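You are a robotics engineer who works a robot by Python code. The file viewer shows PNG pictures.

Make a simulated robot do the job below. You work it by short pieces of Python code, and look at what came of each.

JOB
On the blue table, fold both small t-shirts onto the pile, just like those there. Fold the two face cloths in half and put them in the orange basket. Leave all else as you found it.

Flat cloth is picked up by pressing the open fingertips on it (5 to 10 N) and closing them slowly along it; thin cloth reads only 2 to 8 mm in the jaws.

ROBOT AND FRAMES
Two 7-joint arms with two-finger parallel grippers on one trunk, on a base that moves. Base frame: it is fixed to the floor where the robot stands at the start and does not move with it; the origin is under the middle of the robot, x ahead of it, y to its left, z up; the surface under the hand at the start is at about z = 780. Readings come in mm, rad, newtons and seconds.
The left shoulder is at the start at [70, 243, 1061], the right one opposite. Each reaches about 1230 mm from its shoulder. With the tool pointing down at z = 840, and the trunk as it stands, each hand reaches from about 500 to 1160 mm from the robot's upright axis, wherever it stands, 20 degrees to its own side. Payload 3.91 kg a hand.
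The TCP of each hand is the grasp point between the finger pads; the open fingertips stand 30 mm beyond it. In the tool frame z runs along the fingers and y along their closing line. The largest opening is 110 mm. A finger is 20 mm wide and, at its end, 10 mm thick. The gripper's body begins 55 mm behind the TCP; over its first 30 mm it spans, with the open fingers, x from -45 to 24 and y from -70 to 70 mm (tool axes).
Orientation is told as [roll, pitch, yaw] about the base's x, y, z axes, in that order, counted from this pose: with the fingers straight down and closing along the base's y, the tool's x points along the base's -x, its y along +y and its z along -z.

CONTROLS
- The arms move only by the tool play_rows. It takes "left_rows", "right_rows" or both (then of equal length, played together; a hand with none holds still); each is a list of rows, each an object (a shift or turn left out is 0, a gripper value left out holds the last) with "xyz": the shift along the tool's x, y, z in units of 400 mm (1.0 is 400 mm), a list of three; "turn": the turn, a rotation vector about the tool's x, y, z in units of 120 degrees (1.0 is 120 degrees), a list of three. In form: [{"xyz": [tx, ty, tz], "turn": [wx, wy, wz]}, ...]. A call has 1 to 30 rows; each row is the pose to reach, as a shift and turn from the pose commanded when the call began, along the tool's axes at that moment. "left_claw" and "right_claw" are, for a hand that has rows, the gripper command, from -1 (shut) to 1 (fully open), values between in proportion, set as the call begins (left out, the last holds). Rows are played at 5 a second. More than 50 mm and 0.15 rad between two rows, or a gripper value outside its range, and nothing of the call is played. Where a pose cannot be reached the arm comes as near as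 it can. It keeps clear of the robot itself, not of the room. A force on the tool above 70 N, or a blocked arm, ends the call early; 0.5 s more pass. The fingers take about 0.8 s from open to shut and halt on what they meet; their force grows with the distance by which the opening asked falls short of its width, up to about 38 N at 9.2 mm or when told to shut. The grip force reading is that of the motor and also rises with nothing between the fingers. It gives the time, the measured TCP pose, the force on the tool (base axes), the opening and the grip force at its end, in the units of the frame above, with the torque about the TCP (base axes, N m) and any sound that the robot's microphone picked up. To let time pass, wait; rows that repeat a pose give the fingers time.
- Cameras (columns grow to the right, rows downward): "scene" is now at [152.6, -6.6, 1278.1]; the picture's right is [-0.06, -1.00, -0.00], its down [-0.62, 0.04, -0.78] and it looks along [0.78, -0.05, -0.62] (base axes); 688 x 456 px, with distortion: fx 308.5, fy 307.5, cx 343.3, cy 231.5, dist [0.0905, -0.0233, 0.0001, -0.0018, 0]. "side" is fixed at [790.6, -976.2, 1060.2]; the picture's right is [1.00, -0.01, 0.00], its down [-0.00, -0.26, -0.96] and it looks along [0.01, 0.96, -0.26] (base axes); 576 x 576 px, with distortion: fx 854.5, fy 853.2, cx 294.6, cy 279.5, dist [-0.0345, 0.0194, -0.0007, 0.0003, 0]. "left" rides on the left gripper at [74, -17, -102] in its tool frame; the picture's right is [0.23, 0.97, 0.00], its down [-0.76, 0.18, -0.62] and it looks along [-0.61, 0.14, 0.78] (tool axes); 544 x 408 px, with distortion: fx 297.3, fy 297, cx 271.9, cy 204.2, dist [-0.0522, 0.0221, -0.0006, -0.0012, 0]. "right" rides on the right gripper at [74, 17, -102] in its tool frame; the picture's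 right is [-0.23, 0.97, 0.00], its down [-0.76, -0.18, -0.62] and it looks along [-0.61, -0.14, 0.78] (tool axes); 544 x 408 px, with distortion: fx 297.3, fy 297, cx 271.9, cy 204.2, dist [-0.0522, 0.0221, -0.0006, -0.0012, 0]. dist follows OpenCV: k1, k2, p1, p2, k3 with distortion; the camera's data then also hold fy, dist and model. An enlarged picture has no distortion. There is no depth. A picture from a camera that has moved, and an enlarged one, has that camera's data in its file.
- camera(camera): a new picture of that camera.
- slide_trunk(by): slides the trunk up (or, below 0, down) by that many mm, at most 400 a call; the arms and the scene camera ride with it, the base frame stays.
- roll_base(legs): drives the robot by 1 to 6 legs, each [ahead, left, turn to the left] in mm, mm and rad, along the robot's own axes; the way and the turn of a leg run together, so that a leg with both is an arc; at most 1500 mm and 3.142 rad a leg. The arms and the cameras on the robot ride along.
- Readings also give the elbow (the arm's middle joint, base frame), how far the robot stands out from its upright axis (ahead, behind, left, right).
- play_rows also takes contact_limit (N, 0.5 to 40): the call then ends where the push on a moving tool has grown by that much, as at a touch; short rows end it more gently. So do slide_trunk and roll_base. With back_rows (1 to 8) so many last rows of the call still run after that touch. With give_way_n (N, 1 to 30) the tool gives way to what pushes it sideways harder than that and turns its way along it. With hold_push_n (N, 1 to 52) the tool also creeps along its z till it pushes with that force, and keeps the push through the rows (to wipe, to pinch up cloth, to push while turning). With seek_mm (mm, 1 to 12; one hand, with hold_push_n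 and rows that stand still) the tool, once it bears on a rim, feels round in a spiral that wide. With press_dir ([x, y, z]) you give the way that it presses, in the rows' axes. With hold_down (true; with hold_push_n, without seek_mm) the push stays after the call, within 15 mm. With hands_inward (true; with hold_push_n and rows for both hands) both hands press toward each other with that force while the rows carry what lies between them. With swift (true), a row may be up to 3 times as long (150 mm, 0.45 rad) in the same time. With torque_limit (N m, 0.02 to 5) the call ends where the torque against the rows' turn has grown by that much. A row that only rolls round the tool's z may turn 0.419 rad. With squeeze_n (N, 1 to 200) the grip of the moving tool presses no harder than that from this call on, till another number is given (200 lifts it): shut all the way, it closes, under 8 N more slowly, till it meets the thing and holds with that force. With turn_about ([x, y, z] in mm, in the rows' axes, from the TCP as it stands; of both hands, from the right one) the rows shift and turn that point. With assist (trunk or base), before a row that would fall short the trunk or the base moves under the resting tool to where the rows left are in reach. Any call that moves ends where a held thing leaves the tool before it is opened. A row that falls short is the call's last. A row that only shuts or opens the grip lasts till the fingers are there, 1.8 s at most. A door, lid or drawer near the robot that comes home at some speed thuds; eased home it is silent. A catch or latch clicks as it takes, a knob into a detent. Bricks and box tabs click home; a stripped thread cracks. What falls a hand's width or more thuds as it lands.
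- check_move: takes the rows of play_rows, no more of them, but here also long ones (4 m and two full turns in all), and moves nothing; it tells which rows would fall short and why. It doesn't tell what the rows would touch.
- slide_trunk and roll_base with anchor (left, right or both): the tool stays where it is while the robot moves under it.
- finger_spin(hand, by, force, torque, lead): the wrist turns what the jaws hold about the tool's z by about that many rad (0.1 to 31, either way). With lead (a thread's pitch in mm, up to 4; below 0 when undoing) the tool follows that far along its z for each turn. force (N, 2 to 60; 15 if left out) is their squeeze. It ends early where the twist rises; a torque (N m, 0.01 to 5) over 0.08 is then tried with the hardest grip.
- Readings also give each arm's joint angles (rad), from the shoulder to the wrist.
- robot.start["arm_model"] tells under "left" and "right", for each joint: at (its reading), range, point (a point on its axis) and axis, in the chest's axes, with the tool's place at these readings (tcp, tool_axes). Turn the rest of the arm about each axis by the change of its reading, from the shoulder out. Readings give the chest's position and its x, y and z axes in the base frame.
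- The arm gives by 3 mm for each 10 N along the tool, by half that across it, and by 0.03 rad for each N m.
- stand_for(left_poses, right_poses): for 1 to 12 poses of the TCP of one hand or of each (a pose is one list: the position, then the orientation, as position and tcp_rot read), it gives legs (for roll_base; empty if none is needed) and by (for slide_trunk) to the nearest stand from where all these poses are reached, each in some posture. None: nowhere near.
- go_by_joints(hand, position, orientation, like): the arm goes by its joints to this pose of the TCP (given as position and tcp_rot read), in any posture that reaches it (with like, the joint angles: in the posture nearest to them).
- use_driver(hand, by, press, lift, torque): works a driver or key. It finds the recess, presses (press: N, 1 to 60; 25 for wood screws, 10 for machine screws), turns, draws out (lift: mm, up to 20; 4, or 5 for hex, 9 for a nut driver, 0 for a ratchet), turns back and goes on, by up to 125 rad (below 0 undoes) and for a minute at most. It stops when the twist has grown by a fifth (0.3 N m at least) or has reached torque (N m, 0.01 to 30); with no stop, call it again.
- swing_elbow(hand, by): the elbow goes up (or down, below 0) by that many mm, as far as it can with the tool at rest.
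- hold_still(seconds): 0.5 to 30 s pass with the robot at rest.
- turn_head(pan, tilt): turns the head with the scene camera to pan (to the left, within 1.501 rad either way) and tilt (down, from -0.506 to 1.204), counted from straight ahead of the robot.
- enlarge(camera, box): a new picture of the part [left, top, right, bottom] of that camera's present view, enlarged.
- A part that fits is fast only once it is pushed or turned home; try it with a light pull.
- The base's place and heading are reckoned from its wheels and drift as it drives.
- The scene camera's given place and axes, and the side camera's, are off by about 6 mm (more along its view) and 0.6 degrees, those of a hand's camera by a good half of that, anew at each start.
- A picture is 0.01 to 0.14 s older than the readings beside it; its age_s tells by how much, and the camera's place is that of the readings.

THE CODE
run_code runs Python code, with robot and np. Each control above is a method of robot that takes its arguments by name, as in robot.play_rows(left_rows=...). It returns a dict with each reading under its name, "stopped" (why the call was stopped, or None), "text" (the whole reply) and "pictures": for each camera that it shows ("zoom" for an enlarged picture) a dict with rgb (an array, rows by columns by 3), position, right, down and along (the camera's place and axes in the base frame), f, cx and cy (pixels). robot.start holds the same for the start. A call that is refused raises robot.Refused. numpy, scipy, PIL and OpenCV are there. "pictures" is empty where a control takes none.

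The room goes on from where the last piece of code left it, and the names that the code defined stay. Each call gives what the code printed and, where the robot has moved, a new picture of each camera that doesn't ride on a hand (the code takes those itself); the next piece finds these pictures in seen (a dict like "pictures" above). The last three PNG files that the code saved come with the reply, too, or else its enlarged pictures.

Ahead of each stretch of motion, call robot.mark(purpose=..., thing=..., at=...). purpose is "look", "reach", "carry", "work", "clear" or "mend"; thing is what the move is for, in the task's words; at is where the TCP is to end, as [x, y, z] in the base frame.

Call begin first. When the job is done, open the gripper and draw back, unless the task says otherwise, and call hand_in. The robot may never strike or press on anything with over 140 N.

Request:
begin()

```text
The code runs in /workdir/runs/start0.
t: 0.0
left_position: [802.5, 227.8, 995.2]
left_tcp_rot: [0.004, 0.002, 0.0]
left_wrist_force: [0.0, 0.0, 0.0]
left_ft_torque: [0.0, 0.0, 0.0]
left_finger_gap: 110.0
left_finger_force: 0.1
left_joint angles: [1.737, 0.799, -1.55, 1.724, 1.7, -1.688, 0.934]
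left_elbow: [468.0, 604.0, 1128.0]
right_position: [665.2, -325.1, 1021.4]
right_tcp_rot: [-0.002, 0.0, 0.0]
right_wrist_force: [0.0, 0.0, 0.0]
right_ft_torque: [0.0, 0.0, 0.0]
right_finger_gap: 110.0
right_finger_force: 0.0
right_joint angles: [1.834, 1.094, -1.571, 2.037, -1.365, 1.721, -2.185]
right_elbow: [342.0, -706.0, 1134.0]
trunk travel left (down, up): [-506.0, 434.0]
robot x, y, heading: [-3.1, -1.1, 0.002]
stands out: [860.0, 270.0, 690.0, 790.0]
chest position: [9.9, -0.9, 1060.1]
chest axes: [[1.0, 0.0001, -0.0093], [-0.0001, 1.0, 0.0008], [0.0093, -0.0008, 1.0]]
head pan, tilt: [-0.061, 0.665]
at 0 s; pictures: scene, side
```

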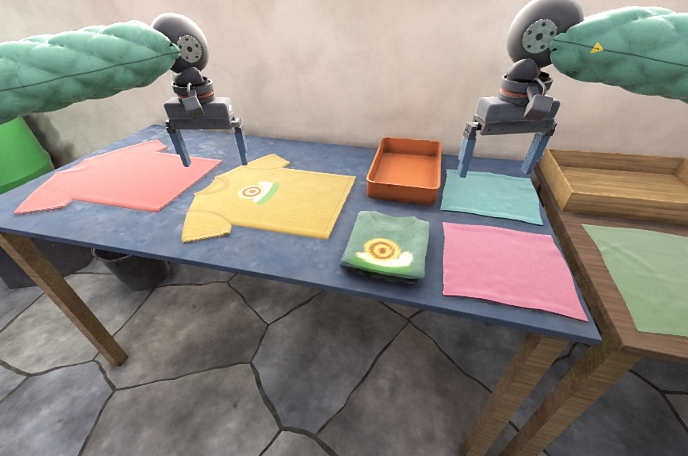

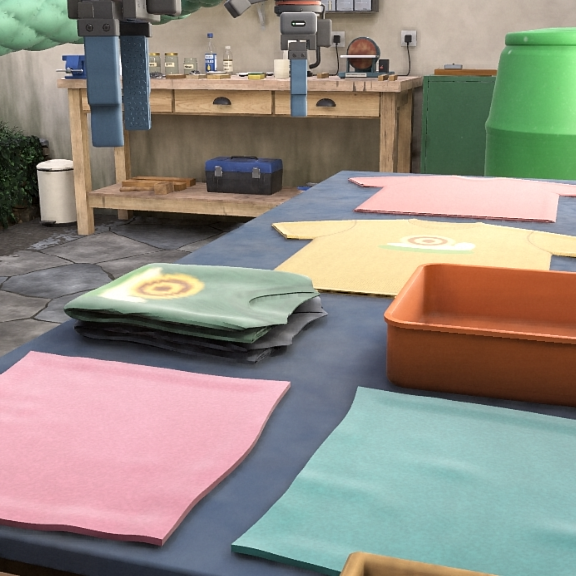

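```python
print(robot.start.keys())
for k,v in robot.start['pictures'].items():
    print(k,{a:b for a,b in v.items() if a!='rgb'})
print(robot.start['arm_model'])
from PIL import Image
def save(r,name,key='zoom'):
    Image.fromarray(r['pictures'][key]['rgb']).save(name)
z1=robot.enlarge(camera='scene',box=[325,195,445,295]); save(z1,'a.png')
z2=robot.enlarge(camera='side',box=[50,230,340,390]); save(z2,'b.png')
z3=robot.enlarge(camera='scene',box=[165,135,375,260]); save(z3,'c.png')
print(z1['text'])
print({a:b for a,b in z1['pictures']['zoom'].items() if a!='rgb'})
```

```text
dict_keys(['stopped', 'text', 't', 'left_position', 'left_tcp_rot', 'left_wrist_force', 'left_ft_torque', 'left_finger_gap', 'left_finger_force', 'left_joint angles', 'left_elbow', 'right_position', 'right_tcp_rot', 'right_wrist_force', 'right_ft_torque', 'right_finger_gap', 'right_finger_force', 'right_joint angles', 'right_elbow', 'trunk travel left (down, up)', 'robot x, y, heading', 'stands out', 'chest position', 'chest axes', 'head pan, tilt', 'pictures', 'arm_model'])
scene {'position': array([ 152.6,   -6.6, 1278.1]), 'right': array([-6.120e-02, -9.981e-01, -3.000e-04]), 'down': array([-0.623 ,  0.0384, -0.7813]), 'along': array([ 0.7799, -0.0477, -0.6241]), 'f': 308.5, 'cx': 343.3, 'cy': 231.5, 'fy': 307.5, 'dist': array([ 0.0905, -0.0233,  0.0001, -0.0018,  0.    ]), 'model': 'radial', 'age_s': 0.04}
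right {'position': array([ 592. , -306.8, 1123. ]), 'right': array([ 0.226 ,  0.9741, -0.    ]), 'down': array([ 0.7607, -0.1765,  0.6246]), 'along': array([ 0.6085, -0.1411, -0.7809]), 'f': 297.3, 'cx': 271.9, 'cy': 204.2, 'fy': 297.0, 'dist': array([-0.0522,  0.0221, -0.0006, -0.0012,  0.    ]), 'model': 'radial', 'age_s': 0.043}
left {'position': array([ 727.4,  209.9, 1097. ]), 'right': array([-0.2279,  0.9737,  0.0036]), 'down': array([0.7615, 0.176 , 0.6237]), 'along': array([ 0.6066,  0.1449, -0.7816]), 'f': 297.3, 'cx': 271.9, 'cy': 204.2, 'fy': 297.0, 'dist': array([-0.0522,  0.0221, -0.0006, -0.0012,  0.    ]), 'model': 'radial', 'age_s': 0.049}
side {'position': array([ 790.6, -976.2, 1060.2]), 'right': array([ 0.9999, -0.011 ,  0.    ]), 'down': array([-0.0029, -0.2624, -0.965 ]), 'along': array([ 0.0106,  0.9649, -0.2624]), 'f': 854.5, 'cx': 294.6, 'cy': 279.5, 'fy': 853.2, 'dist': array([-0.0345,  0.0194, -0.0007,  0.0003,  0.    ]), 'model': 'radial', 'age_s': 0.056}
{'left': {'at': [1.73678, 0.79954, -1.54968, 1.72421, 1.69943, -1.68791, 0.93358], 'range': [[-1.15192, 2.96706], [-0.40143, 2.56563], [-2.56563, 2.56563], [0.03491, 2.51327], [-2.86234, 2.86234], [-2.00713, 2.00713], [-3.00197, 3.00197]], 'point': [[60.1, 156.8, 1.2], [60.1, 243.4, 1.1], [171.5, 359.7, 20.7], [457.4, 605.3, 71.9], [580.7, 500.2, 97.4], [780.6, 229.2, 140.2], [781.6, 229.3, 85.2]], 'axis': [[0.0, -1.0, 0.0008], [-0.1743, 0.0008, 0.9847], [-0.6864, -0.7171, -0.1209], [0.1892, -0.0156, -0.9818], [-0.589, 0.7982, -0.1262], [-0.8034, -0.5952, -0.0147], [-0.0173, -0.0012, 0.9998]], 'slides': [False, False, False, False, False, False, False], 'tcp': [783.9, 229.4, -49.8], 'tool_axes': [[-0.9998, -0.0003, -0.0173], [-0.0003, 1.0, 0.0012], [0.0173, 0.0012, -0.9998]]}, 'right': {'at':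 [1.83452, 1.0938, -1.5708, 2.03645, -1.3652, 1.72072, -2.18463], 'range': [[-1.15192, 2.96706], [-0.40143, 2.56563], [-2.56563, 2.56563], [0.03491, 2.51327], [-2.86234, 2.86234], [-2.00713, 2.00713], [-3.00197, 3.00197]], 'point': [[60.1, -155.0, 1.4], [60.1, -241.6, 1.5], [131.8, -385.7, 21.7], [330.9, -705.0, 77.7], [450.2, -597.5, 111.1], [642.4, -322.8, 164.7], [643.4, -323.0, 109.7]], 'axis': [[0.0, -1.0, 0.0008], [0.2697, -0.0008, -0.9629], [0.442, -0.8883, 0.1245], [-0.2697, 0.0008, 0.9629], [0.566, 0.8092, 0.1579], [-0.8177, 0.5753, -0.0175], [0.0192, -0.003, -0.9998]], 'slides': [False, False, False, False, False, False, False], 'tcp': [646.0, -323.4, -25.3], 'tool_axes': [[-0.9998, -0.0008, -0.0192], [-0.0007, 1.0, -0.003], [0.0192, -0.003, -0.9998]]}}
4.52 times; it has an f, cx and cy of its own
{'position': array([ 152.6,   -6.6, 1278.1]), 'right': array([-6.120e-02, -9.981e-01, -3.000e-04]), 'down': array([-0.623 ,  0.0384, -0.7813]), 'along': array([ 0.7799, -0.0477, -0.6241]), 'f': 1395.7, 'cx': 157.1, 'cy': 165.3, 'age_s': 0.04}
at 0 s; pictures: a.png, b.png, c.png
```

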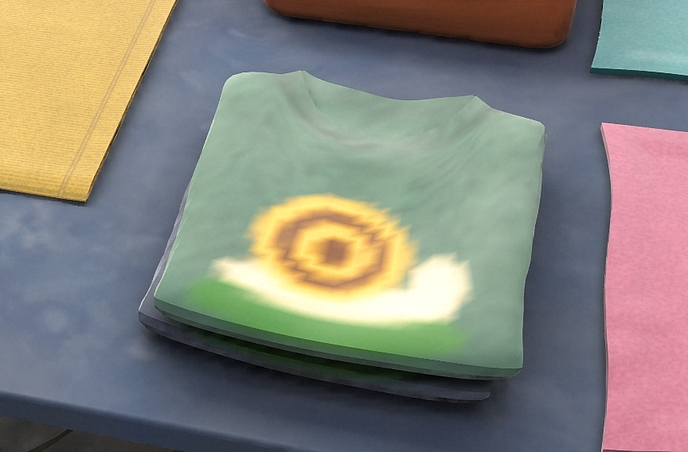

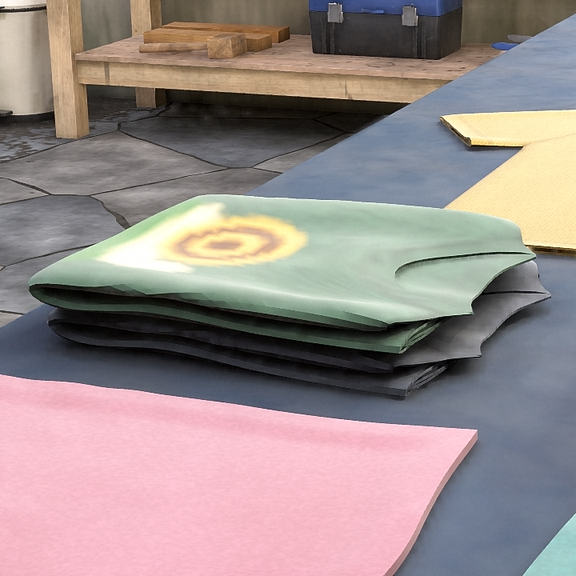

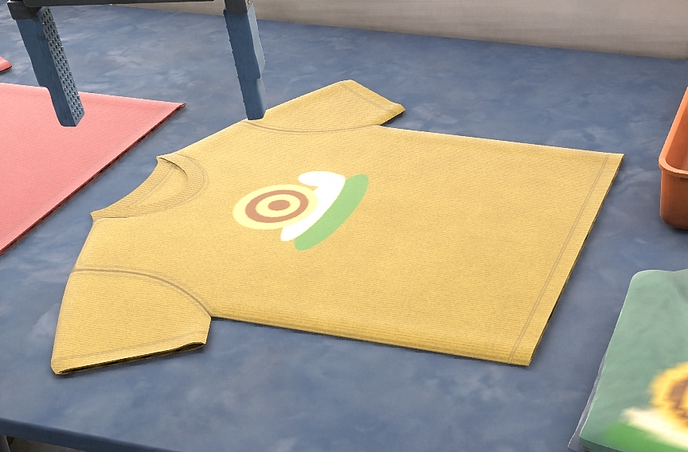

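```python
z1=robot.enlarge(camera='scene',box=[5,125,235,235]); save(z1,'a.png')
z2=robot.enlarge(camera='side',box=[200,260,340,380]); save(z2,'b.png')
a=robot.camera(camera='left'); b=robot.camera(camera='right')
Image.fromarray(np.hstack([a['pictures']['left']['rgb'],b['pictures']['right']['rgb']])).save('c.png')
```

```text
at 0 s; pictures: a.png, b.png, c.png
```

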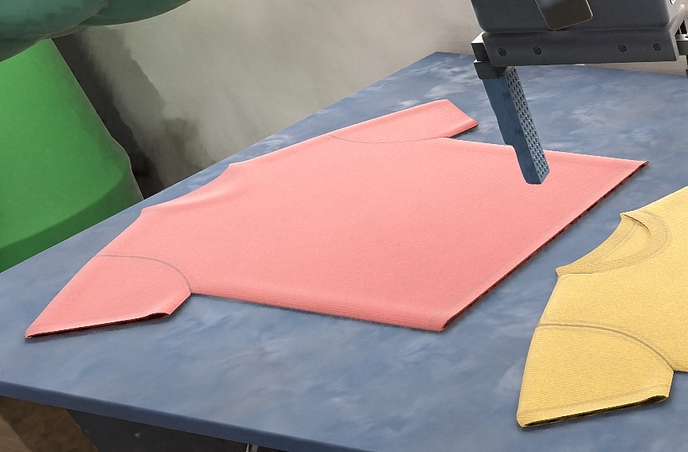

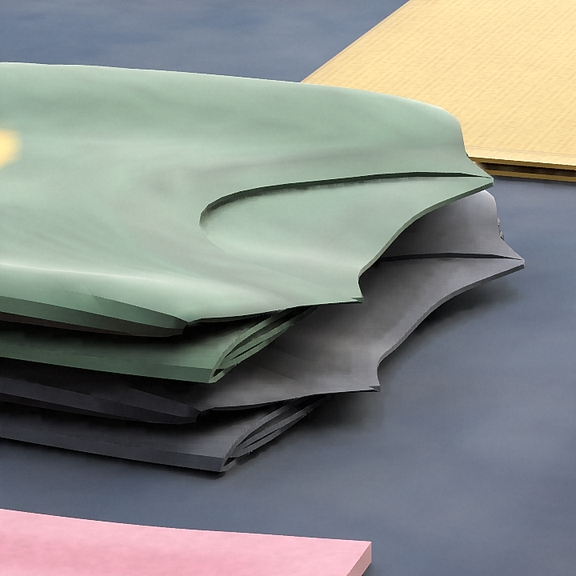

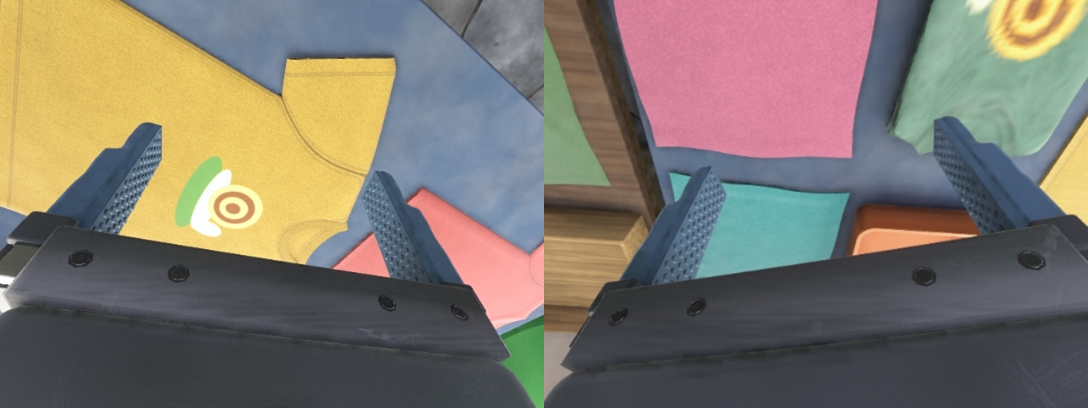

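```python
import cv2
def proj(cam,P):
    P=np.asarray(P,float); d=P-cam['position']
    x=d@cam['right']; y=d@cam['down']; z=d@cam['along']
    x=x/z; y=y/z
    if 'dist' in cam and cam['dist'] is not None:
        k1,k2,p1,p2,k3=cam['dist']; r2=x*x+y*y
        k=1+k1*r2+k2*r2*r2+k3*r2**3
        x,y=x*k+2*p1*x*y+p2*(r2+2*x*x), y*k+p1*(r2+2*y*y)+2*p2*x*y
    return np.stack([cam['f']*x+cam['cx'],cam.get('fy',cam['f'])*y+cam['cy']],-1),z
def ray(cam,uv):
    uv=np.asarray(uv,float).reshape(-1,1,2)
    K=np.array([[cam['f'],0,cam['cx']],[0,cam.get('fy',cam['f']),cam['cy']],[0,0,1]])
    n=cv2.undistortPoints(uv,K,np.asarray(cam.get('dist',np.zeros(5)),float)).reshape(-1,2)
    d=n[:,:1]*cam['right']+n[:,1:]*cam['down']+cam['along']
    return d/np.linalg.norm(d,axis=1,keepdims=True)
def onz(cam,uv,z):
    d=ray(cam,uv); t=(z-cam['position'][2])/d[:,2]
    return cam['position']+d*t[:,None]
def tri(c1,uv1,c2,uv2):
    d1=ray(c1,uv1)[0]; d2=ray(c2,uv2)[0]
    t=np.linalg.lstsq(np.stack([d1,-d2],1),c2['position']-c1['position'],rcond=None)[0]
    p1=c1['position']+t[0]*d1; p2=c2['position']+t[1]*d2
    return (p1+p2)/2, np.linalg.norm(p1-p2)
def topview(cams,xr,yr,z,s=1.0,grid=50,name=None):
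    # picture: up=+x, left=+y ; s px per mm
    if isinstance(cams,dict): cams=[cams]
    xs=xr[1]-np.arange(int((xr[1]-xr[0])*s))/s; ys=yr[1]-np.arange(int((yr[1]-yr[0])*s))/s
    X,Y=np.meshgrid(xs,ys,indexing='ij'); P=np.stack([X,Y,np.full_like(X,z)],-1)
    out=np.zeros(X.shape+(3,),np.uint8)
    for cam in cams:
        uv,d=proj(cam,P); H,W=cam['rgb'].shape[:2]
        dd=P-cam['position']; rr=np.hypot(dd@cam['right'],dd@cam['down'])/np.maximum(d,1e-6)
        ok=(d>0)&(uv[...,0]>=0)&(uv[...,0]<W-1)&(uv[...,1]>=0)&(uv[...,1]<H-1)&(rr<1.6)
        im=cv2.remap(np.ascontiguousarray(cam['rgb']),uv[...,0].astype(np.float32),uv[...,1].astype(np.float32),cv2.INTER_LINEAR)
        out[ok]=im[ok]
    if grid:
        ov=out.copy()
        for x in range(int(np.ceil(xr[0]/grid))*grid,int(xr[1])+1,grid):
            r=int(round((xr[1]-x)*s)); cv2.line(ov,(0,r),(out.shape[1],r),(255,255,255),1)
        for y in range(int(np.ceil(yr[0]/grid))*grid,int(yr[1])+1,grid):
            c=int(round((yr[1]-y)*s)); cv2.line(ov,(c,0),(c,out.shape[0]),(255,255,255),1)
        out=cv2.addWeighted(ov,0.3,out,0.7,0)
        for x in range(int(np.ceil(xr[0]/grid))*grid,int(xr[1])+1,grid):
            r=int(round((xr[1]-x)*s)); cv2.putText(out,str(x),(2,r-2),cv2.FONT_HERSHEY_SIMPLEX,0.4,(255,255,0),1)
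        for y in range(int(np.ceil(yr[0]/grid))*grid,int(yr[1])+1,grid):
            c=int(round((yr[1]-y)*s)); cv2.putText(out,str(y),(c+2,12),cv2.FONT_HERSHEY_SIMPLEX,0.4,(255,255,0),1)
    if name: Image.fromarray(out).save(name)
    return out
def zoom(camera,box):
    return robot.enlarge(camera=camera,box=[int(b) for b in box])['pictures']['zoom']
S0=robot.start['pictures']
def tiles(camera='scene',x0=0,x1=688,y0=100,y1=360,w=172):
    cams=[robot.camera(camera=camera)['pictures'][camera]]
    h=int(w*456/688)
    for x in range(x0,x1-10,w-8):
        for y in range(y0,y1-10,h-8):
            x_=min(x,688-w); y_=min(y,456-h)
            cams.append(zoom(camera,[x_,y_,x_+w,y_+h]))
    return cams
T0=tiles()
_=topview(T0,(380,1200),(-550,1100),780,0.9,name='a.png')
for nm,(u1,u2) in dict(pinkcloth_far_left=((443,222),(291,381)),teal_near_left=((440,210),(358,387)),pink_near_left=((443,294),(29,351)),pink_far_right=((553,234),(163,541)),teal_nr=((543,224),(232,545)),pinkshirt_hem_far=((223,160),(556,221)),pinkshirt_hem_near=((159,211),(355,209))).items():
    print(nm,tri(S0['scene'],u1,S0['side'],u2))
```

```text
pinkcloth_far_left (array([ 793.1008938 , -308.29060351,  788.11122954]), np.float64(5.476202212435719))
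teal_near_left (array([ 849.02850009, -318.12659404,  786.92675836]), np.float64(4.2226733340300076))
pink_near_left (array([ 551.90832033, -231.26562049,  788.85973086]), np.float64(2.6833116930010736))
pink_far_right (array([ 720.5723001 , -551.16757041,  791.33780196]), np.float64(1.064657965759632))
teal_nr (array([ 760.63580349, -551.63810246,  789.98068086]), np.float64(1.824982478439405))
pinkshirt_hem_far (array([1220.28895242,  359.97239642,  784.64404023]), np.float64(17.51700933518101))
pinkshirt_hem_near (array([904.13849322, 455.27778931, 786.31315042]), np.float64(19.717443241163636))
at 0 s; pictures: a.png
```

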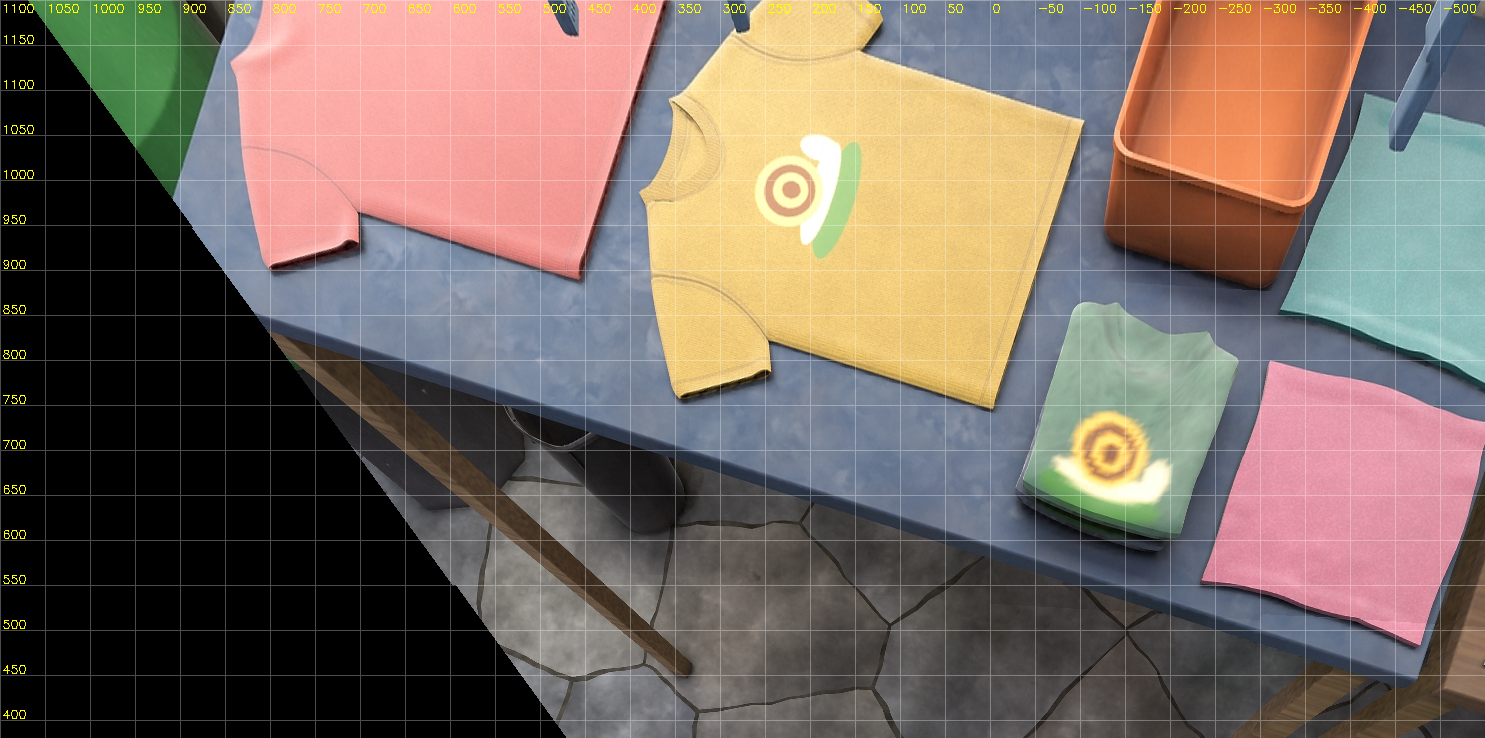

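```python
TH=np.radians(-17.5)
def Rz(a): return np.array([[np.cos(a),-np.sin(a),0],[np.sin(a),np.cos(a),0],[0,0,1]])
RT=Rz(TH)
def T2B(p): return np.asarray(p,float)@RT.T
def B2T(p): return np.asarray(p,float)@RT
def camT(c):
    c=dict(c)
    for k in ('position','right','down','along'): c[k]=B2T(c[k])
    return c
def tv(cams,xr,yr,z,s=1.0,grid=50,name=None):
    if isinstance(cams,dict): cams=[cams]
    return topview([camT(c) for c in cams],xr,yr,z,s,grid,name)
_=tv(T0,(500,1300),(-400,1250),783,0.9,name='a.png')
_=tv(T0,(520,1250),(-400,300),786,1.4,name='b.png')
sd=[S0['side']]+[zoom('side',b) for b in ([0,160,288,448],[288,160,576,448],[0,288,288,576],[288,288,576,576])]
_=tv(sd,(500,1300),(-400,1250),783,0.9,name='c.png')
```

```text
at 0 s; pictures: a.png, b.png, c.png
```

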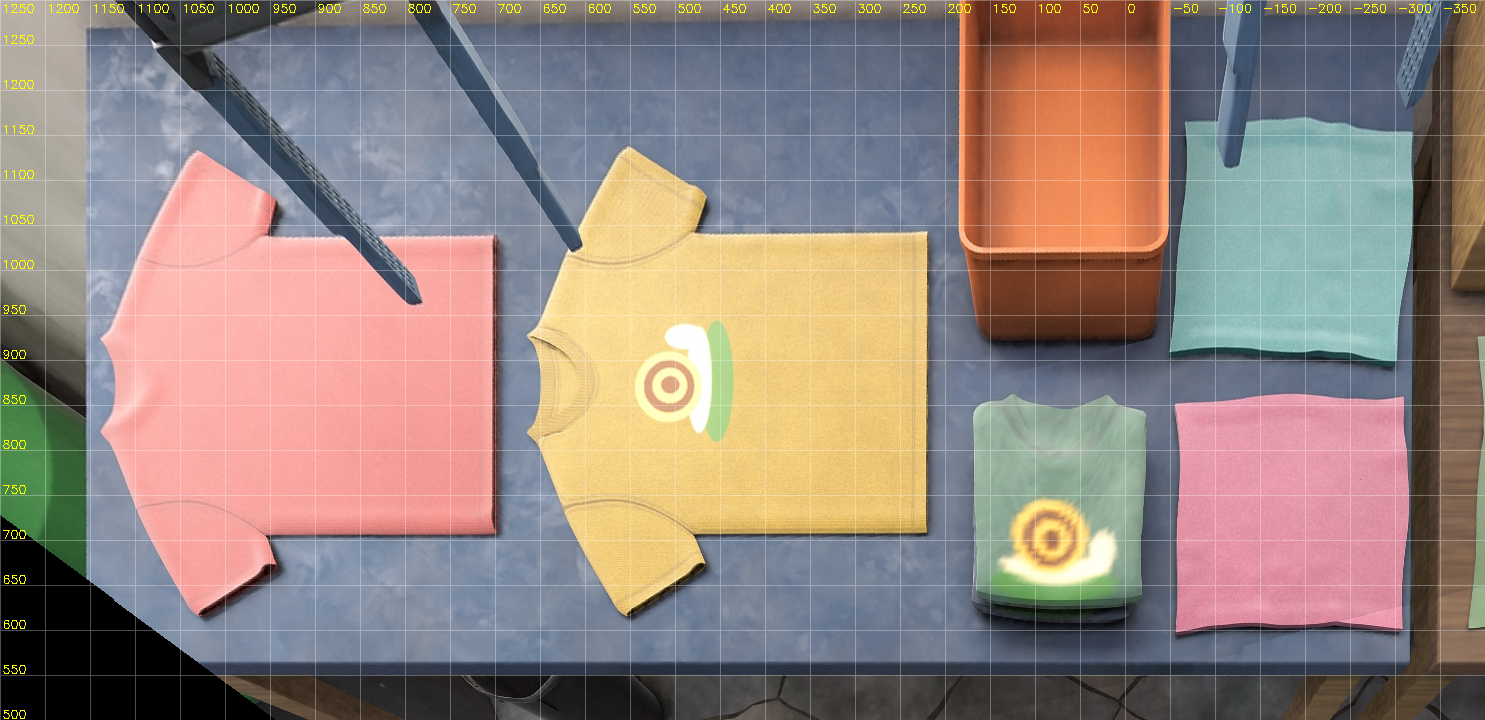

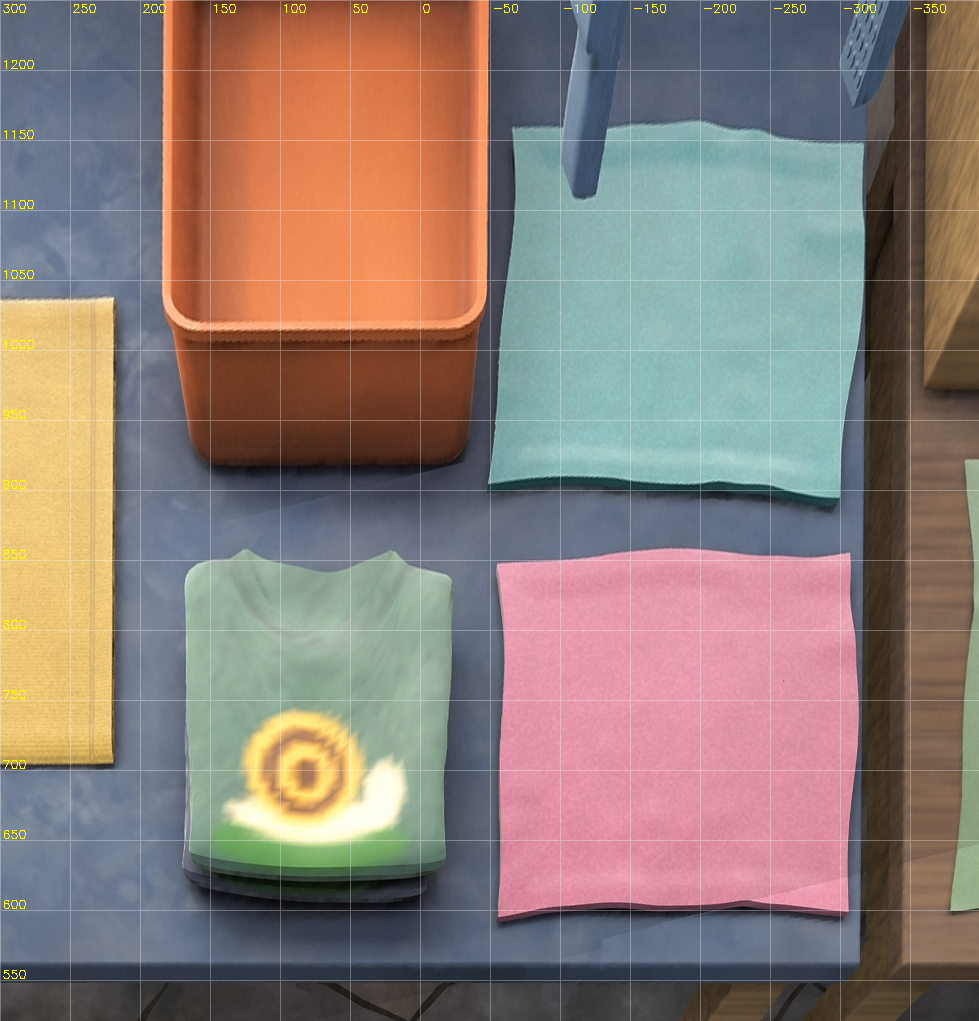

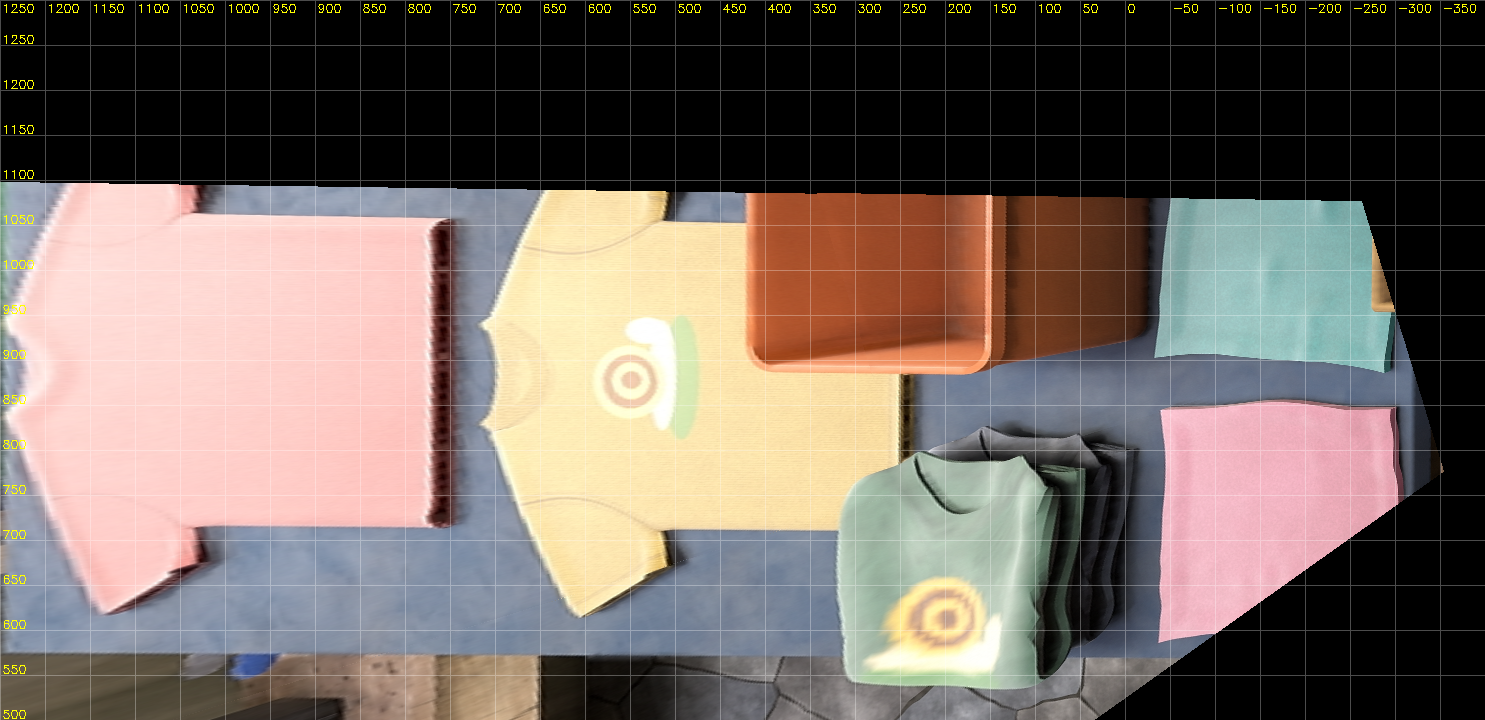

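```python
for nm,(u1,u2) in dict(neckR=((None,None),None)).items(): pass
# pile and basket by triangulation
zs=zoom('scene',[325,195,445,295]); zd=zoom('side',[50,230,340,390])
for nm,a,b in [('neck pt right',(476,95),(472,313)),('neck pt left',(303,70),(535,256)),('fold right corner',(522,370),(30,287))]:
    p,e=tri(zs,a,zd,b); print(nm,B2T(p).round(1),round(e,1))
z1=zoom('scene',[355,125,455,215]); Image.fromarray(z1['rgb']).save('a.png'); ZB1=z1
z2=zoom('side',[370,230,576,436]); Image.fromarray(z2['rgb']).save('b.png'); ZB2=z2
robot.mark(purpose='look',thing='the floor along the blue table',at=list(robot.start['left_position']))
r=robot.turn_head(pan=1.0,tilt=0.75); print(r['text'])
```

```text
neck pt right [822.6  20.6 813.1] 5.2
neck pt left [825.3 121.  812.6] 6.3
fold right corner [608.9 -12.9 816.5] 6.5
t: 1.7
left_position: [802.8, 228.1, 994.8]
left_tcp_rot: [0.004, 0.002, 0.0]
left_wrist_force: [0.0, -0.1, 0.2]
left_ft_torque: [0.01, 0.01, 0.0]
left_finger_gap: 110.0
left_finger_force: 0.0
left_joint angles: [1.737, 0.799, -1.55, 1.723, 1.7, -1.689, 0.932]
left_elbow: [468.0, 604.0, 1128.0]
right_position: [665.2, -325.1, 1020.9]
right_tcp_rot: [0.0, 0.0, 0.0]
right_wrist_force: [0.1, 0.0, 0.2]
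right_ft_torque: [0.0, 0.01, 0.0]
right_finger_gap: 110.0
right_finger_force: 0.1
right_joint angles: [1.834, 1.094, -1.571, 2.037, -1.365, 1.721, -2.185]
right_elbow: [342.0, -706.0, 1134.0]
trunk travel left (down, up): [-506.0, 434.0]
robot x, y, heading: [-3.1, -1.1, 0.002]
stands out: [860.0, 270.0, 690.0, 790.0]
chest position: [9.8, -0.9, 1060.1]
chest axes: [[1.0, 0.0001, -0.0093], [-0.0001, 1.0, 0.0008], [0.0093, -0.0008, 1.0]]
head pan, tilt: [1.002, 0.75]
at 2 s; pictures: scene, side, a.png, b.png
```

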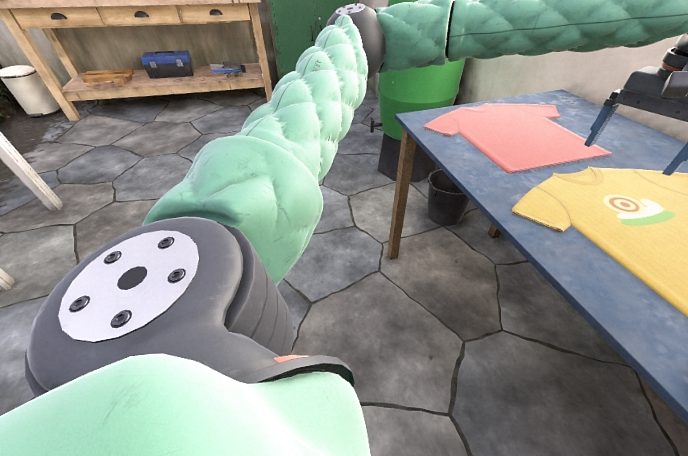

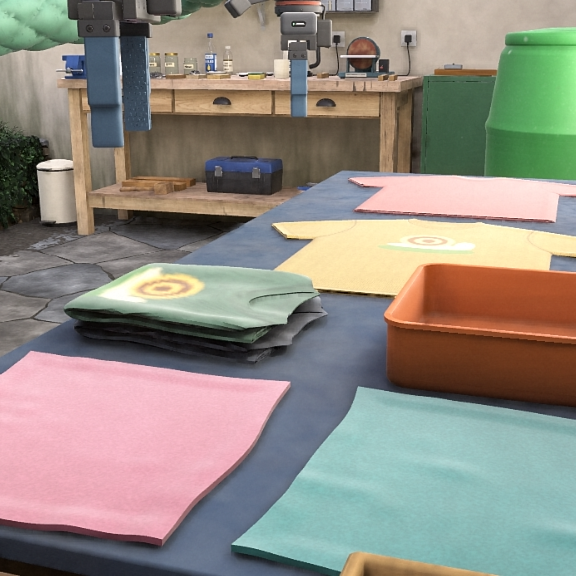

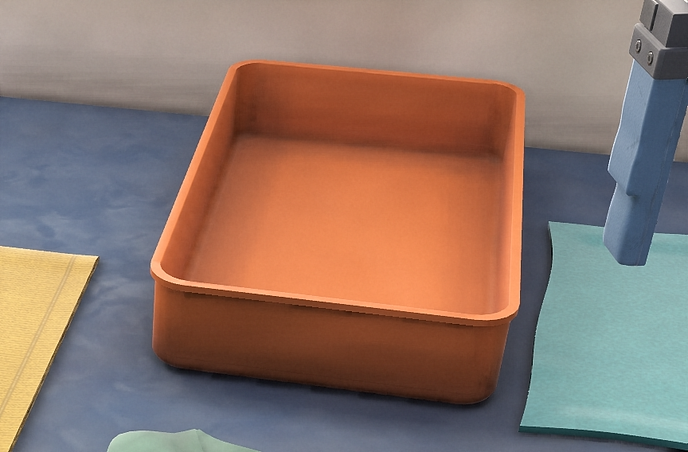

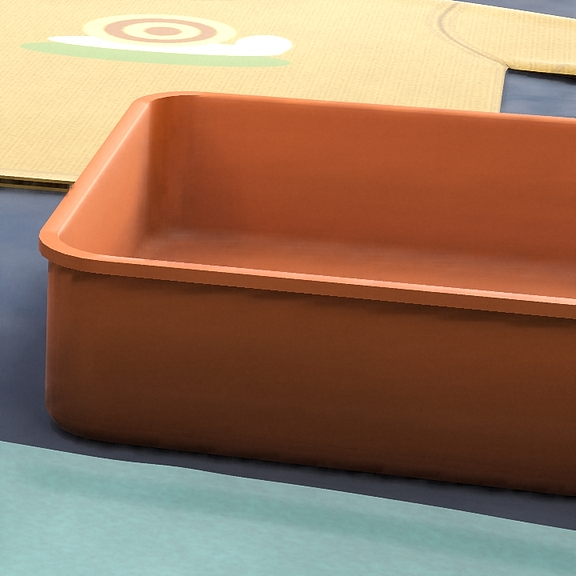

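```python
c=seen['scene']
for nm,uv in dict(white1=(57,208),white2=(8,287),tleg=(393,258),barrelstand=(380,172),bucket=(443,224),bench=(75,120),bench2=(272,100)).items():
    print(nm,B2T(onz(c,uv,0)[0]).round())
print('barrel',B2T(tri(c,(381,100),S0['side'],(486,170))[0]).round())
for nm,a,b in [('rim near right',(512,318),(45,244)),('rim near left',(153,271),(146,98))]:
    p,e=tri(ZB1,a,ZB2,b); print(nm,B2T(p).round(1),round(e,1))
for z in (850,):
    for uv in [(151,268),(232,64),(524,88),(518,312),(330,305),(380,70)]: print(z,uv,B2T(onz(ZB1,uv,z)[0]).round())
from scipy.spatial.transform import Rotation as Ro
AM=robot.start['arm_model']
def fk(h,q,full=False):
    m=AM[h]; R=np.eye(3); t=np.zeros(3); pts=[];axs=[]
    for i in range(7):
        a=np.array(m['axis'][i]); a=a/np.linalg.norm(a); p=np.array(m['point'][i])
        pts.append(R@p+t); axs.append(R@a)
        Ri=Ro.from_rotvec(a*(q[i]-m['at'][i])).as_matrix()
        t=R@(p-Ri@p)+t; R=R@Ri
    P=R@np.array(m['tcp'])+t; Rt=R@np.array(m['tool_axes']).T
    return (P,Rt,np.array(pts),np.array(axs)) if full else (P,Rt)
print(fk('left',AM['left']['at']))
R0=np.diag([-1.,1,-1])
def rpy2R(rpy): return Ro.from_euler('xyz',rpy).as_matrix()@R0
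def R2rpy(R): return Ro.from_matrix(R@R0).as_euler('xyz')
print(robot.stand_for(left_poses=[list(T2B([650,1020,812]))+[0,0,TH],list(T2B([1100,1020,812]))+[0,0,TH]],right_poses=[list(T2B([740,725,812]))+[0,0,TH],list(T2B([1010,725,812]))+[0,0,TH]]))
```

```text
white1 [-1232.  2093.     0.]
white2 [-1226.  1464.     0.]
tleg [ 631. 1129.    0.]
barrelstand [ 860. 1965.    0.]
bucket [1027. 1308.    0.]
bench [-1525.  3486.     0.]
bench2 [ 228. 3595.    0.]
barrel [ 819. 1866.  641.]
rim near right [924.3 -33.  844. ] 5.2
rim near left [925.7 164.2 842.8] 0.2
850 (151, 268) [916. 164. 850.]
850 (232, 64) [1218.  163.  850.]
850 (524, 88) [1224.  -37.  850.]
850 (518, 312) [916. -36. 850.]
850 (330, 305) [899.  63. 850.]
850 (380, 70) [1233.   60.  850.]
(array([783.9, 229.4, -49.8]), array([[-9.998e-01, -3.000e-04,  1.730e-02],
       [-3.000e-04,  1.000e+00,  1.200e-03],
       [-1.730e-02,  1.200e-03, -9.998e-01]]))
{'stopped': None, 'text': 'legs: [[450.0, 300.0, 0.0]]\nby: 0.0', 'legs': [[450.0, 300.0, 0.0]], 'by': 0.0, 'pictures': {}}
at 2 s; pictures: scene, side
```

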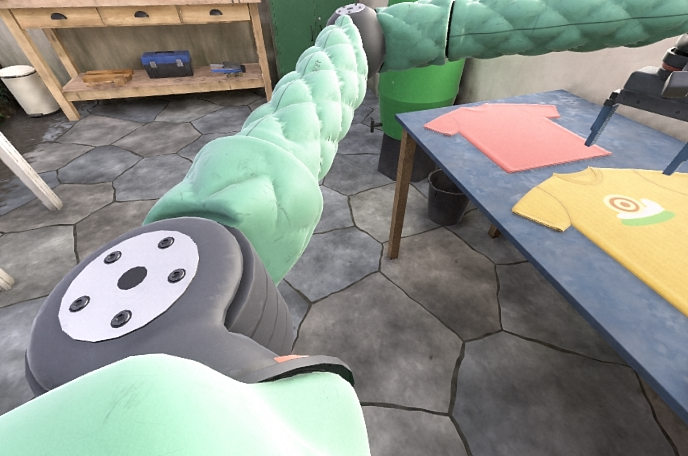

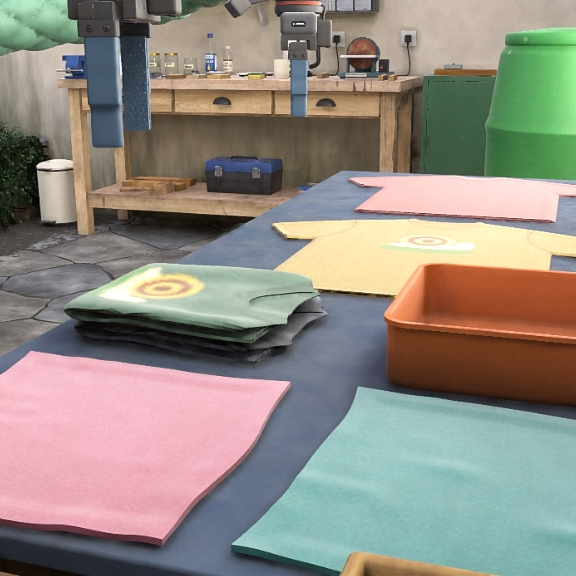

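```python
def Rx(a): return Ro.from_rotvec([a,0,0]).as_matrix()
def Ry(a): return Ro.from_rotvec([0,a,0]).as_matrix()
def pose(tip,yaw=0,pitch=0,roll=0):
    # table frame; tip = middle of the fingertips; degrees. pitch>0: fingers point to -u ; roll>0: fingers point to +v
    R=Ry(np.radians(pitch))@Rx(np.radians(roll))@Rz(np.radians(yaw))@R0
    return np.array(tip,float)-30*R[:,2],R
def ik(h,q,P,R,it=60):
    q=np.array(q,float); rg=np.array(AM[h]['range']); mid=rg.mean(1); hw=(rg[:,1]-rg[:,0])/2
    for _ in range(it):
        p,Rt,pts,axs=fk(h,q,True)
        e=np.r_[(P-p)/300,Ro.from_matrix(R@Rt.T).as_rotvec()]
        J=np.vstack([np.cross(axs,p-pts).T/300,axs.T])
        Ji=J.T@np.linalg.inv(J@J.T+1e-4*np.eye(6))
        g=-0.05*((q-mid)/hw)**7
        dq=Ji@e+(np.eye(7)-Ji@J)@g
        q=np.clip(q+dq*min(1,0.2/np.abs(dq).max()),rg[:,0]+.02,rg[:,1]-.02)
        if np.abs(e).max()<1e-3 and _>5: break
    return q,np.linalg.norm(e[:3])*300,np.linalg.norm(e[3:])
def interp(a,b,n):
    rv=Ro.from_matrix(b[1]@a[1].T).as_rotvec()
    return [(a[0]+(b[0]-a[0])*t,Ro.from_rotvec(rv*t).as_matrix()@a[1]) for t in np.arange(1,n+1)/n]
def simul(h,keys,stand,cz,q0=None,head=0):
    q=AM[h]['at'] if q0 is None else q0; Rh=Rz(np.radians(head)); C=np.array([stand[0],stand[1],cz])+Rh@[13,0,0]
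    p,R=fk(h,q); cur=(Rh@p+C,Rh@R); out=[]
    for k in keys:
        worst=0
        for P,R in interp(cur,k,8):
            q,ep,er=ik(h,q,Rh.T@(P-C),Rh.T@R); worst=max(worst,ep,er*100)
        cur=k; el=Rh@fk(h,q,True)[2][3]+C
        out.append((round(worst),q.round(2),el.round()))
    return out
KL=[pose([655,1020,783],-90),pose([785,1020,880],-90,20),pose([905,1020,800],-90,40),pose([1090,1020,783],-90),pose([840,1020,805],-90,-40),pose([930,735,790],-180,0,-10),pose([930,1080,810],-180,10,-35)]
KR=[pose([735,725,783],-90),pose([785,725,820],-90,20),pose([815,725,800],-90,40),pose([1010,725,783],-90),pose([930,725,805],-90,-40),pose([815,735,790],0,-10),pose([815,1080,810],0,-10,-35)]
for su in (100,200):
  for cz in (1060,1260):
    print('stand',su,cz)
    for h,K in (('left',KL),('right',KR)):
        for o in simul(h,K,(su,880),cz): print('  ',h,*o)
```

```text
stand 100 1060
   left 0 [ 1.57  0.85 -1.72  2.3   1.48 -1.46 -0.13] [ 556. 1507. 1060.]
   left 0 [ 1.69  0.71 -1.69  1.83  1.97 -1.67 -0.46] [ 604. 1449. 1112.]
   left 0 [ 1.61  0.47 -1.84  1.26  2.17 -1.86 -0.78] [ 672. 1335. 1073.]
   left 0 [ 1.62  0.4  -1.82  1.1   1.72 -1.4  -0.89] [ 684. 1302. 1083.]
   left 0 [ 1.65  0.81 -1.86  2.19  0.77 -1.28 -0.  ] [ 571. 1491. 1085.]
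   left 0 [ 1.61  0.24 -1.75  1.43  1.71 -1.25 -1.98] [ 707. 1215. 1082.]
   left 0 [ 1.38  0.84 -1.45  1.55  2.03 -1.3  -2.47] [ 557. 1501.  997.]
   right 0 [ 1.64  0.83 -1.78  2.13 -1.61  1.41 -0.28] [ 563.  262. 1084.]
   right 0 [ 1.66  0.73 -1.76  1.83 -1.23  1.6  -0.5 ] [ 598.  304. 1095.]
   right 0 [ 1.64  0.61 -1.87  1.56 -0.95  1.76 -0.66] [ 637.  359. 1089.]
   right 0 [ 1.67  0.54 -1.86  1.4  -1.44  1.36 -0.74] [ 653.  389. 1103.]
   right 0 [ 1.66  0.78 -1.87  1.99 -2.32  1.16 -0.12] [ 582.  284. 1092.]
   right 0 [ 1.78  0.76 -1.94  2.03 -1.7   1.25 -1.86] [ 583.  292. 1137.]
   right 0 [ 1.8  -0.14 -1.99  1.42 -1.46  1.77 -1.61] [ 692.  750. 1171.]
stand 100 1260
   left 0 [ 1.32  0.8  -1.86  2.16  1.16 -1.29 -0.13] [ 560. 1487. 1155.]
   left 0 [ 1.42  0.69 -1.71  1.77  1.72 -1.53 -0.5 ] [ 608. 1439. 1193.]
   left 0 [ 1.34  0.4  -1.78  1.1   1.97 -1.76 -0.89] [ 671. 1302. 1142.]
   left 0 [ 1.37  0.34 -1.75  0.95  1.56 -1.26 -0.94] [ 684. 1270. 1154.]
   left 0 [ 1.28  0.77 -1.83  2.04  0.43 -1.21  0.04] [ 566. 1475. 1135.]
   left 0 [ 1.41  0.19 -1.85  1.3   1.59 -1.08 -2.02] [ 704. 1188. 1171.]
   left 0 [ 1.17  0.77 -1.48  1.42  1.96 -1.15 -2.64] [ 556. 1475. 1107.]
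   right 0 [ 1.33  0.79 -1.82  2.   -1.9   1.28 -0.29] [ 567.  280. 1160.]
   right 0 [ 1.35  0.7  -1.73  1.73 -1.48  1.48 -0.55] [ 601.  320. 1165.]
   right 0 [ 1.34  0.56 -1.79  1.41 -1.18  1.68 -0.74] [ 638.  383. 1148.]
   right 0 [ 1.38  0.5  -1.78  1.28 -1.64  1.24 -0.77] [ 656.  411. 1166.]
   right 0 [ 1.32  0.73 -1.83  1.85 -2.62  1.07 -0.06] [ 585.  304. 1151.]
   right 0 [ 1.55  0.68 -2.07  1.91 -1.95  1.06 -1.78] [ 613.  323. 1239.]
   right 0 [ 1.47 -0.17 -2.02  1.28 -1.74  1.73 -1.59] [ 698.  761. 1199.]
stand 200 1060
   left 4 [ 1.57  0.88 -1.74  2.49  1.44 -1.47  0.05] [ 645. 1517. 1059.]
   left 0 [ 1.69  0.8  -1.68  2.07  1.98 -1.62 -0.31] [ 675. 1484. 1110.]
   left 0 [ 1.6   0.61 -1.8   1.58  2.17 -1.77 -0.61] [ 738. 1401. 1070.]
   left 0 [ 1.64  0.56 -1.8   1.46  1.66 -1.39 -0.68] [ 751. 1378. 1089.]
   left 0 [ 1.62  0.86 -1.86  2.4   0.71 -1.42  0.11] [ 654. 1509. 1073.]
   left 0 [ 1.64  0.3  -1.77  1.69  1.66 -1.22 -1.77] [ 799. 1248. 1096.]
   left 0 [ 1.41  0.98 -1.51  1.82  2.02 -1.2  -2.37] [ 601. 1552. 1012.]
   right 0 [ 1.64  0.89 -1.79  2.34 -1.65  1.42 -0.12] [ 640.  240. 1081.]
   right 0 [ 1.65  0.82 -1.75  2.07 -1.24  1.56 -0.35] [ 667.  268. 1091.]
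   right 0 [ 1.62  0.72 -1.83  1.83 -0.97  1.69 -0.51] [ 702.  308. 1079.]
   right 0 [ 1.67  0.67 -1.83  1.7  -1.51  1.37 -0.56] [ 718.  330. 1100.]
   right 0 [ 1.63  0.85 -1.85  2.22 -2.38  1.28 -0.02] [ 655.  254. 1079.]
   right 0 [ 1.78  0.82 -1.94  2.25 -1.77  1.29 -1.69] [ 660.  265. 1133.]
   right 0 [ 1.83 -0.14 -1.97  1.63 -1.39  1.76 -1.42] [ 788.  749. 1191.]
stand 200 1260
   left 0 [ 1.28  0.84 -1.92  2.35  1.03 -1.33  0.04] [ 643. 1501. 1141.]
   left 0 [ 1.4   0.77 -1.73  2.01  1.68 -1.49 -0.35] [ 679. 1475. 1189.]
   left 0 [ 1.32  0.55 -1.77  1.43  1.95 -1.68 -0.7 ] [ 738. 1375. 1141.]
   left 0 [ 1.36  0.51 -1.75  1.34  1.46 -1.26 -0.71] [ 752. 1355. 1158.]
   left 0 [ 1.2   0.83 -1.83  2.23  0.32 -1.35  0.11] [ 637. 1497. 1112.]
   left 0 [ 1.43  0.25 -1.89  1.58  1.47 -1.06 -1.79] [ 799. 1224. 1180.]
   left 0 [ 1.19  0.92 -1.58  1.69  1.92 -1.02 -2.53] [ 607. 1530. 1130.]
   right 0 [ 1.29  0.85 -1.84  2.21 -2.01  1.31 -0.13] [ 640.  255. 1148.]
   right 0 [ 1.32  0.79 -1.74  1.97 -1.54  1.45 -0.4 ] [ 668.  282. 1157.]
   right 0 [ 1.3   0.67 -1.77  1.68 -1.23  1.61 -0.59] [ 701.  329. 1139.]
   right 0 [ 1.36  0.63 -1.76  1.58 -1.75  1.26 -0.58] [ 720.  349. 1161.]
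   right 0 [ 1.26  0.81 -1.82  2.07 -2.73  1.2   0.03] [ 651.  271. 1133.]
   right 0 [ 1.51  0.75 -2.06  2.12 -2.09  1.13 -1.61] [ 688.  292. 1223.]
   right 0 [ 1.48 -0.15 -2.01  1.5  -1.71  1.76 -1.39] [ 799.  753. 1200.]
at 2 s; pictures: none, as the robot has not moved
```

```python
STATE={}
def upd(r):
    STATE.update({k:v for k,v in r.items() if k not in('pictures','text')}); return r
upd(r)
def leg_to(u,v,headT=0):
    x,y,h=STATE['robot x, y, heading']; tgt=T2B([u,v,0]); dth=TH+np.radians(headT)-h
    d=Rz(-h-dth/2)@(tgt-np.array([x,y,0]))
    if abs(dth)>1e-3: d=d*(dth/2)/np.sin(dth/2)
    return [float(d[0]),float(d[1]),float(dth)]
L=leg_to(130,880); print(L)
robot.mark(purpose='reach',thing='pink t-shirt',at=list(T2B([935,1110,1135])))
upd(robot.turn_head(pan=0.0,tilt=0.75))
r=upd(robot.roll_base(legs=[L])); print(r['stopped'],B2T(list(r['robot x, y, heading'][:2])+[0]),np.degrees(r['robot x, y, heading'][2]))
r=upd(robot.slide_trunk(by=140)); print(r['text'])
```

```text
[267.1544124093068, 854.636877480577, -0.30743261909900765]
None [136.33380447 869.54139278   0.        ] -17.24602963343778
t: 10.7
left_position: [1224.1, 766.7, 1134.2]
left_tcp_rot: [0.004, 0.002, -0.304]
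left_wrist_force: [-0.2, 0.7, 0.1]
left_ft_torque: [-0.09, -0.05, -0.02]
left_finger_gap: 110.0
left_finger_force: 0.1
left_joint angles: [1.733, 0.801, -1.548, 1.726, 1.696, -1.689, 0.934]
left_elbow: [1017.0, 1227.0, 1268.0]
right_position: [926.7, 280.6, 1160.6]
right_tcp_rot: [0.0, 0.002, -0.304]
right_wrist_force: [-0.1, 0.1, 0.1]
right_ft_torque: [-0.01, -0.02, -0.01]
right_finger_gap: 110.0
right_finger_force: 0.0
right_joint angles: [1.829, 1.096, -1.567, 2.039, -1.367, 1.721, -2.183]
right_elbow: [503.0, 14.0, 1274.0]
trunk travel left (down, up): [-646.0, 294.0]
robot x, y, heading: [391.3, 788.2, -0.301]
stands out: [860.0, 270.0, 690.0, 790.0]
chest position: [399.7, 785.8, 1201.2]
chest axes: [[0.9539, -0.2998, -0.0096], [0.2998, 0.954, 0.0008], [0.0089, -0.0037, 1.0]]
head pan, tilt: [0.0, 0.75]
at 11 s; pictures: scene, side
```

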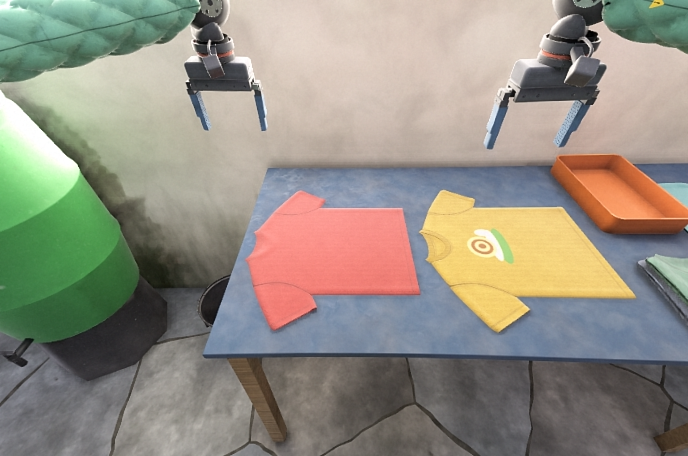

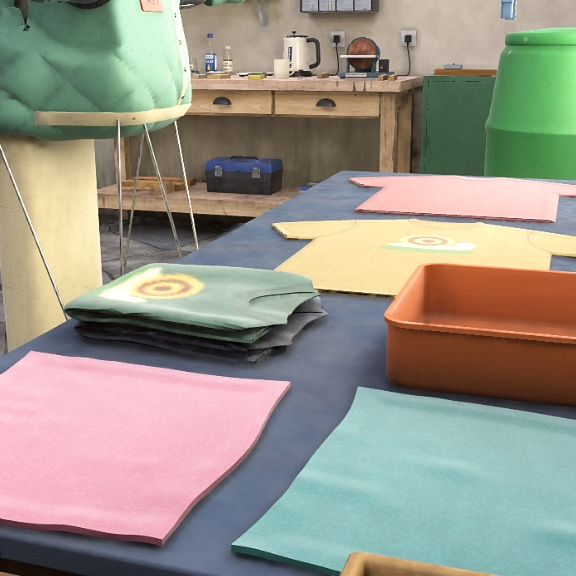

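```python
def look(ur,vr,z=785,s=1.6,name='a.png',grid=50,camera='scene'):
    c=robot.camera(camera=camera)['pictures'][camera]
    P=T2B([[u,v,z] for u in ur for v in vr]); uv,_=proj(c,P); H,W=c['rgb'].shape[:2]
    lo=np.clip(uv.min(0)-4,0,[W,H]); hi=np.clip(uv.max(0)+4,0,[W,H])
    zc=zoom(camera,[lo[0],lo[1],hi[0],hi[1]])
    tv([c,zc],ur,vr,z,s,grid,name); return zc
zc=look((560,1200),(620,1200),785,1.6); Image.fromarray(zc['rgb']).save('b.png')
```

```text
at 11 s; pictures: a.png, b.png
```

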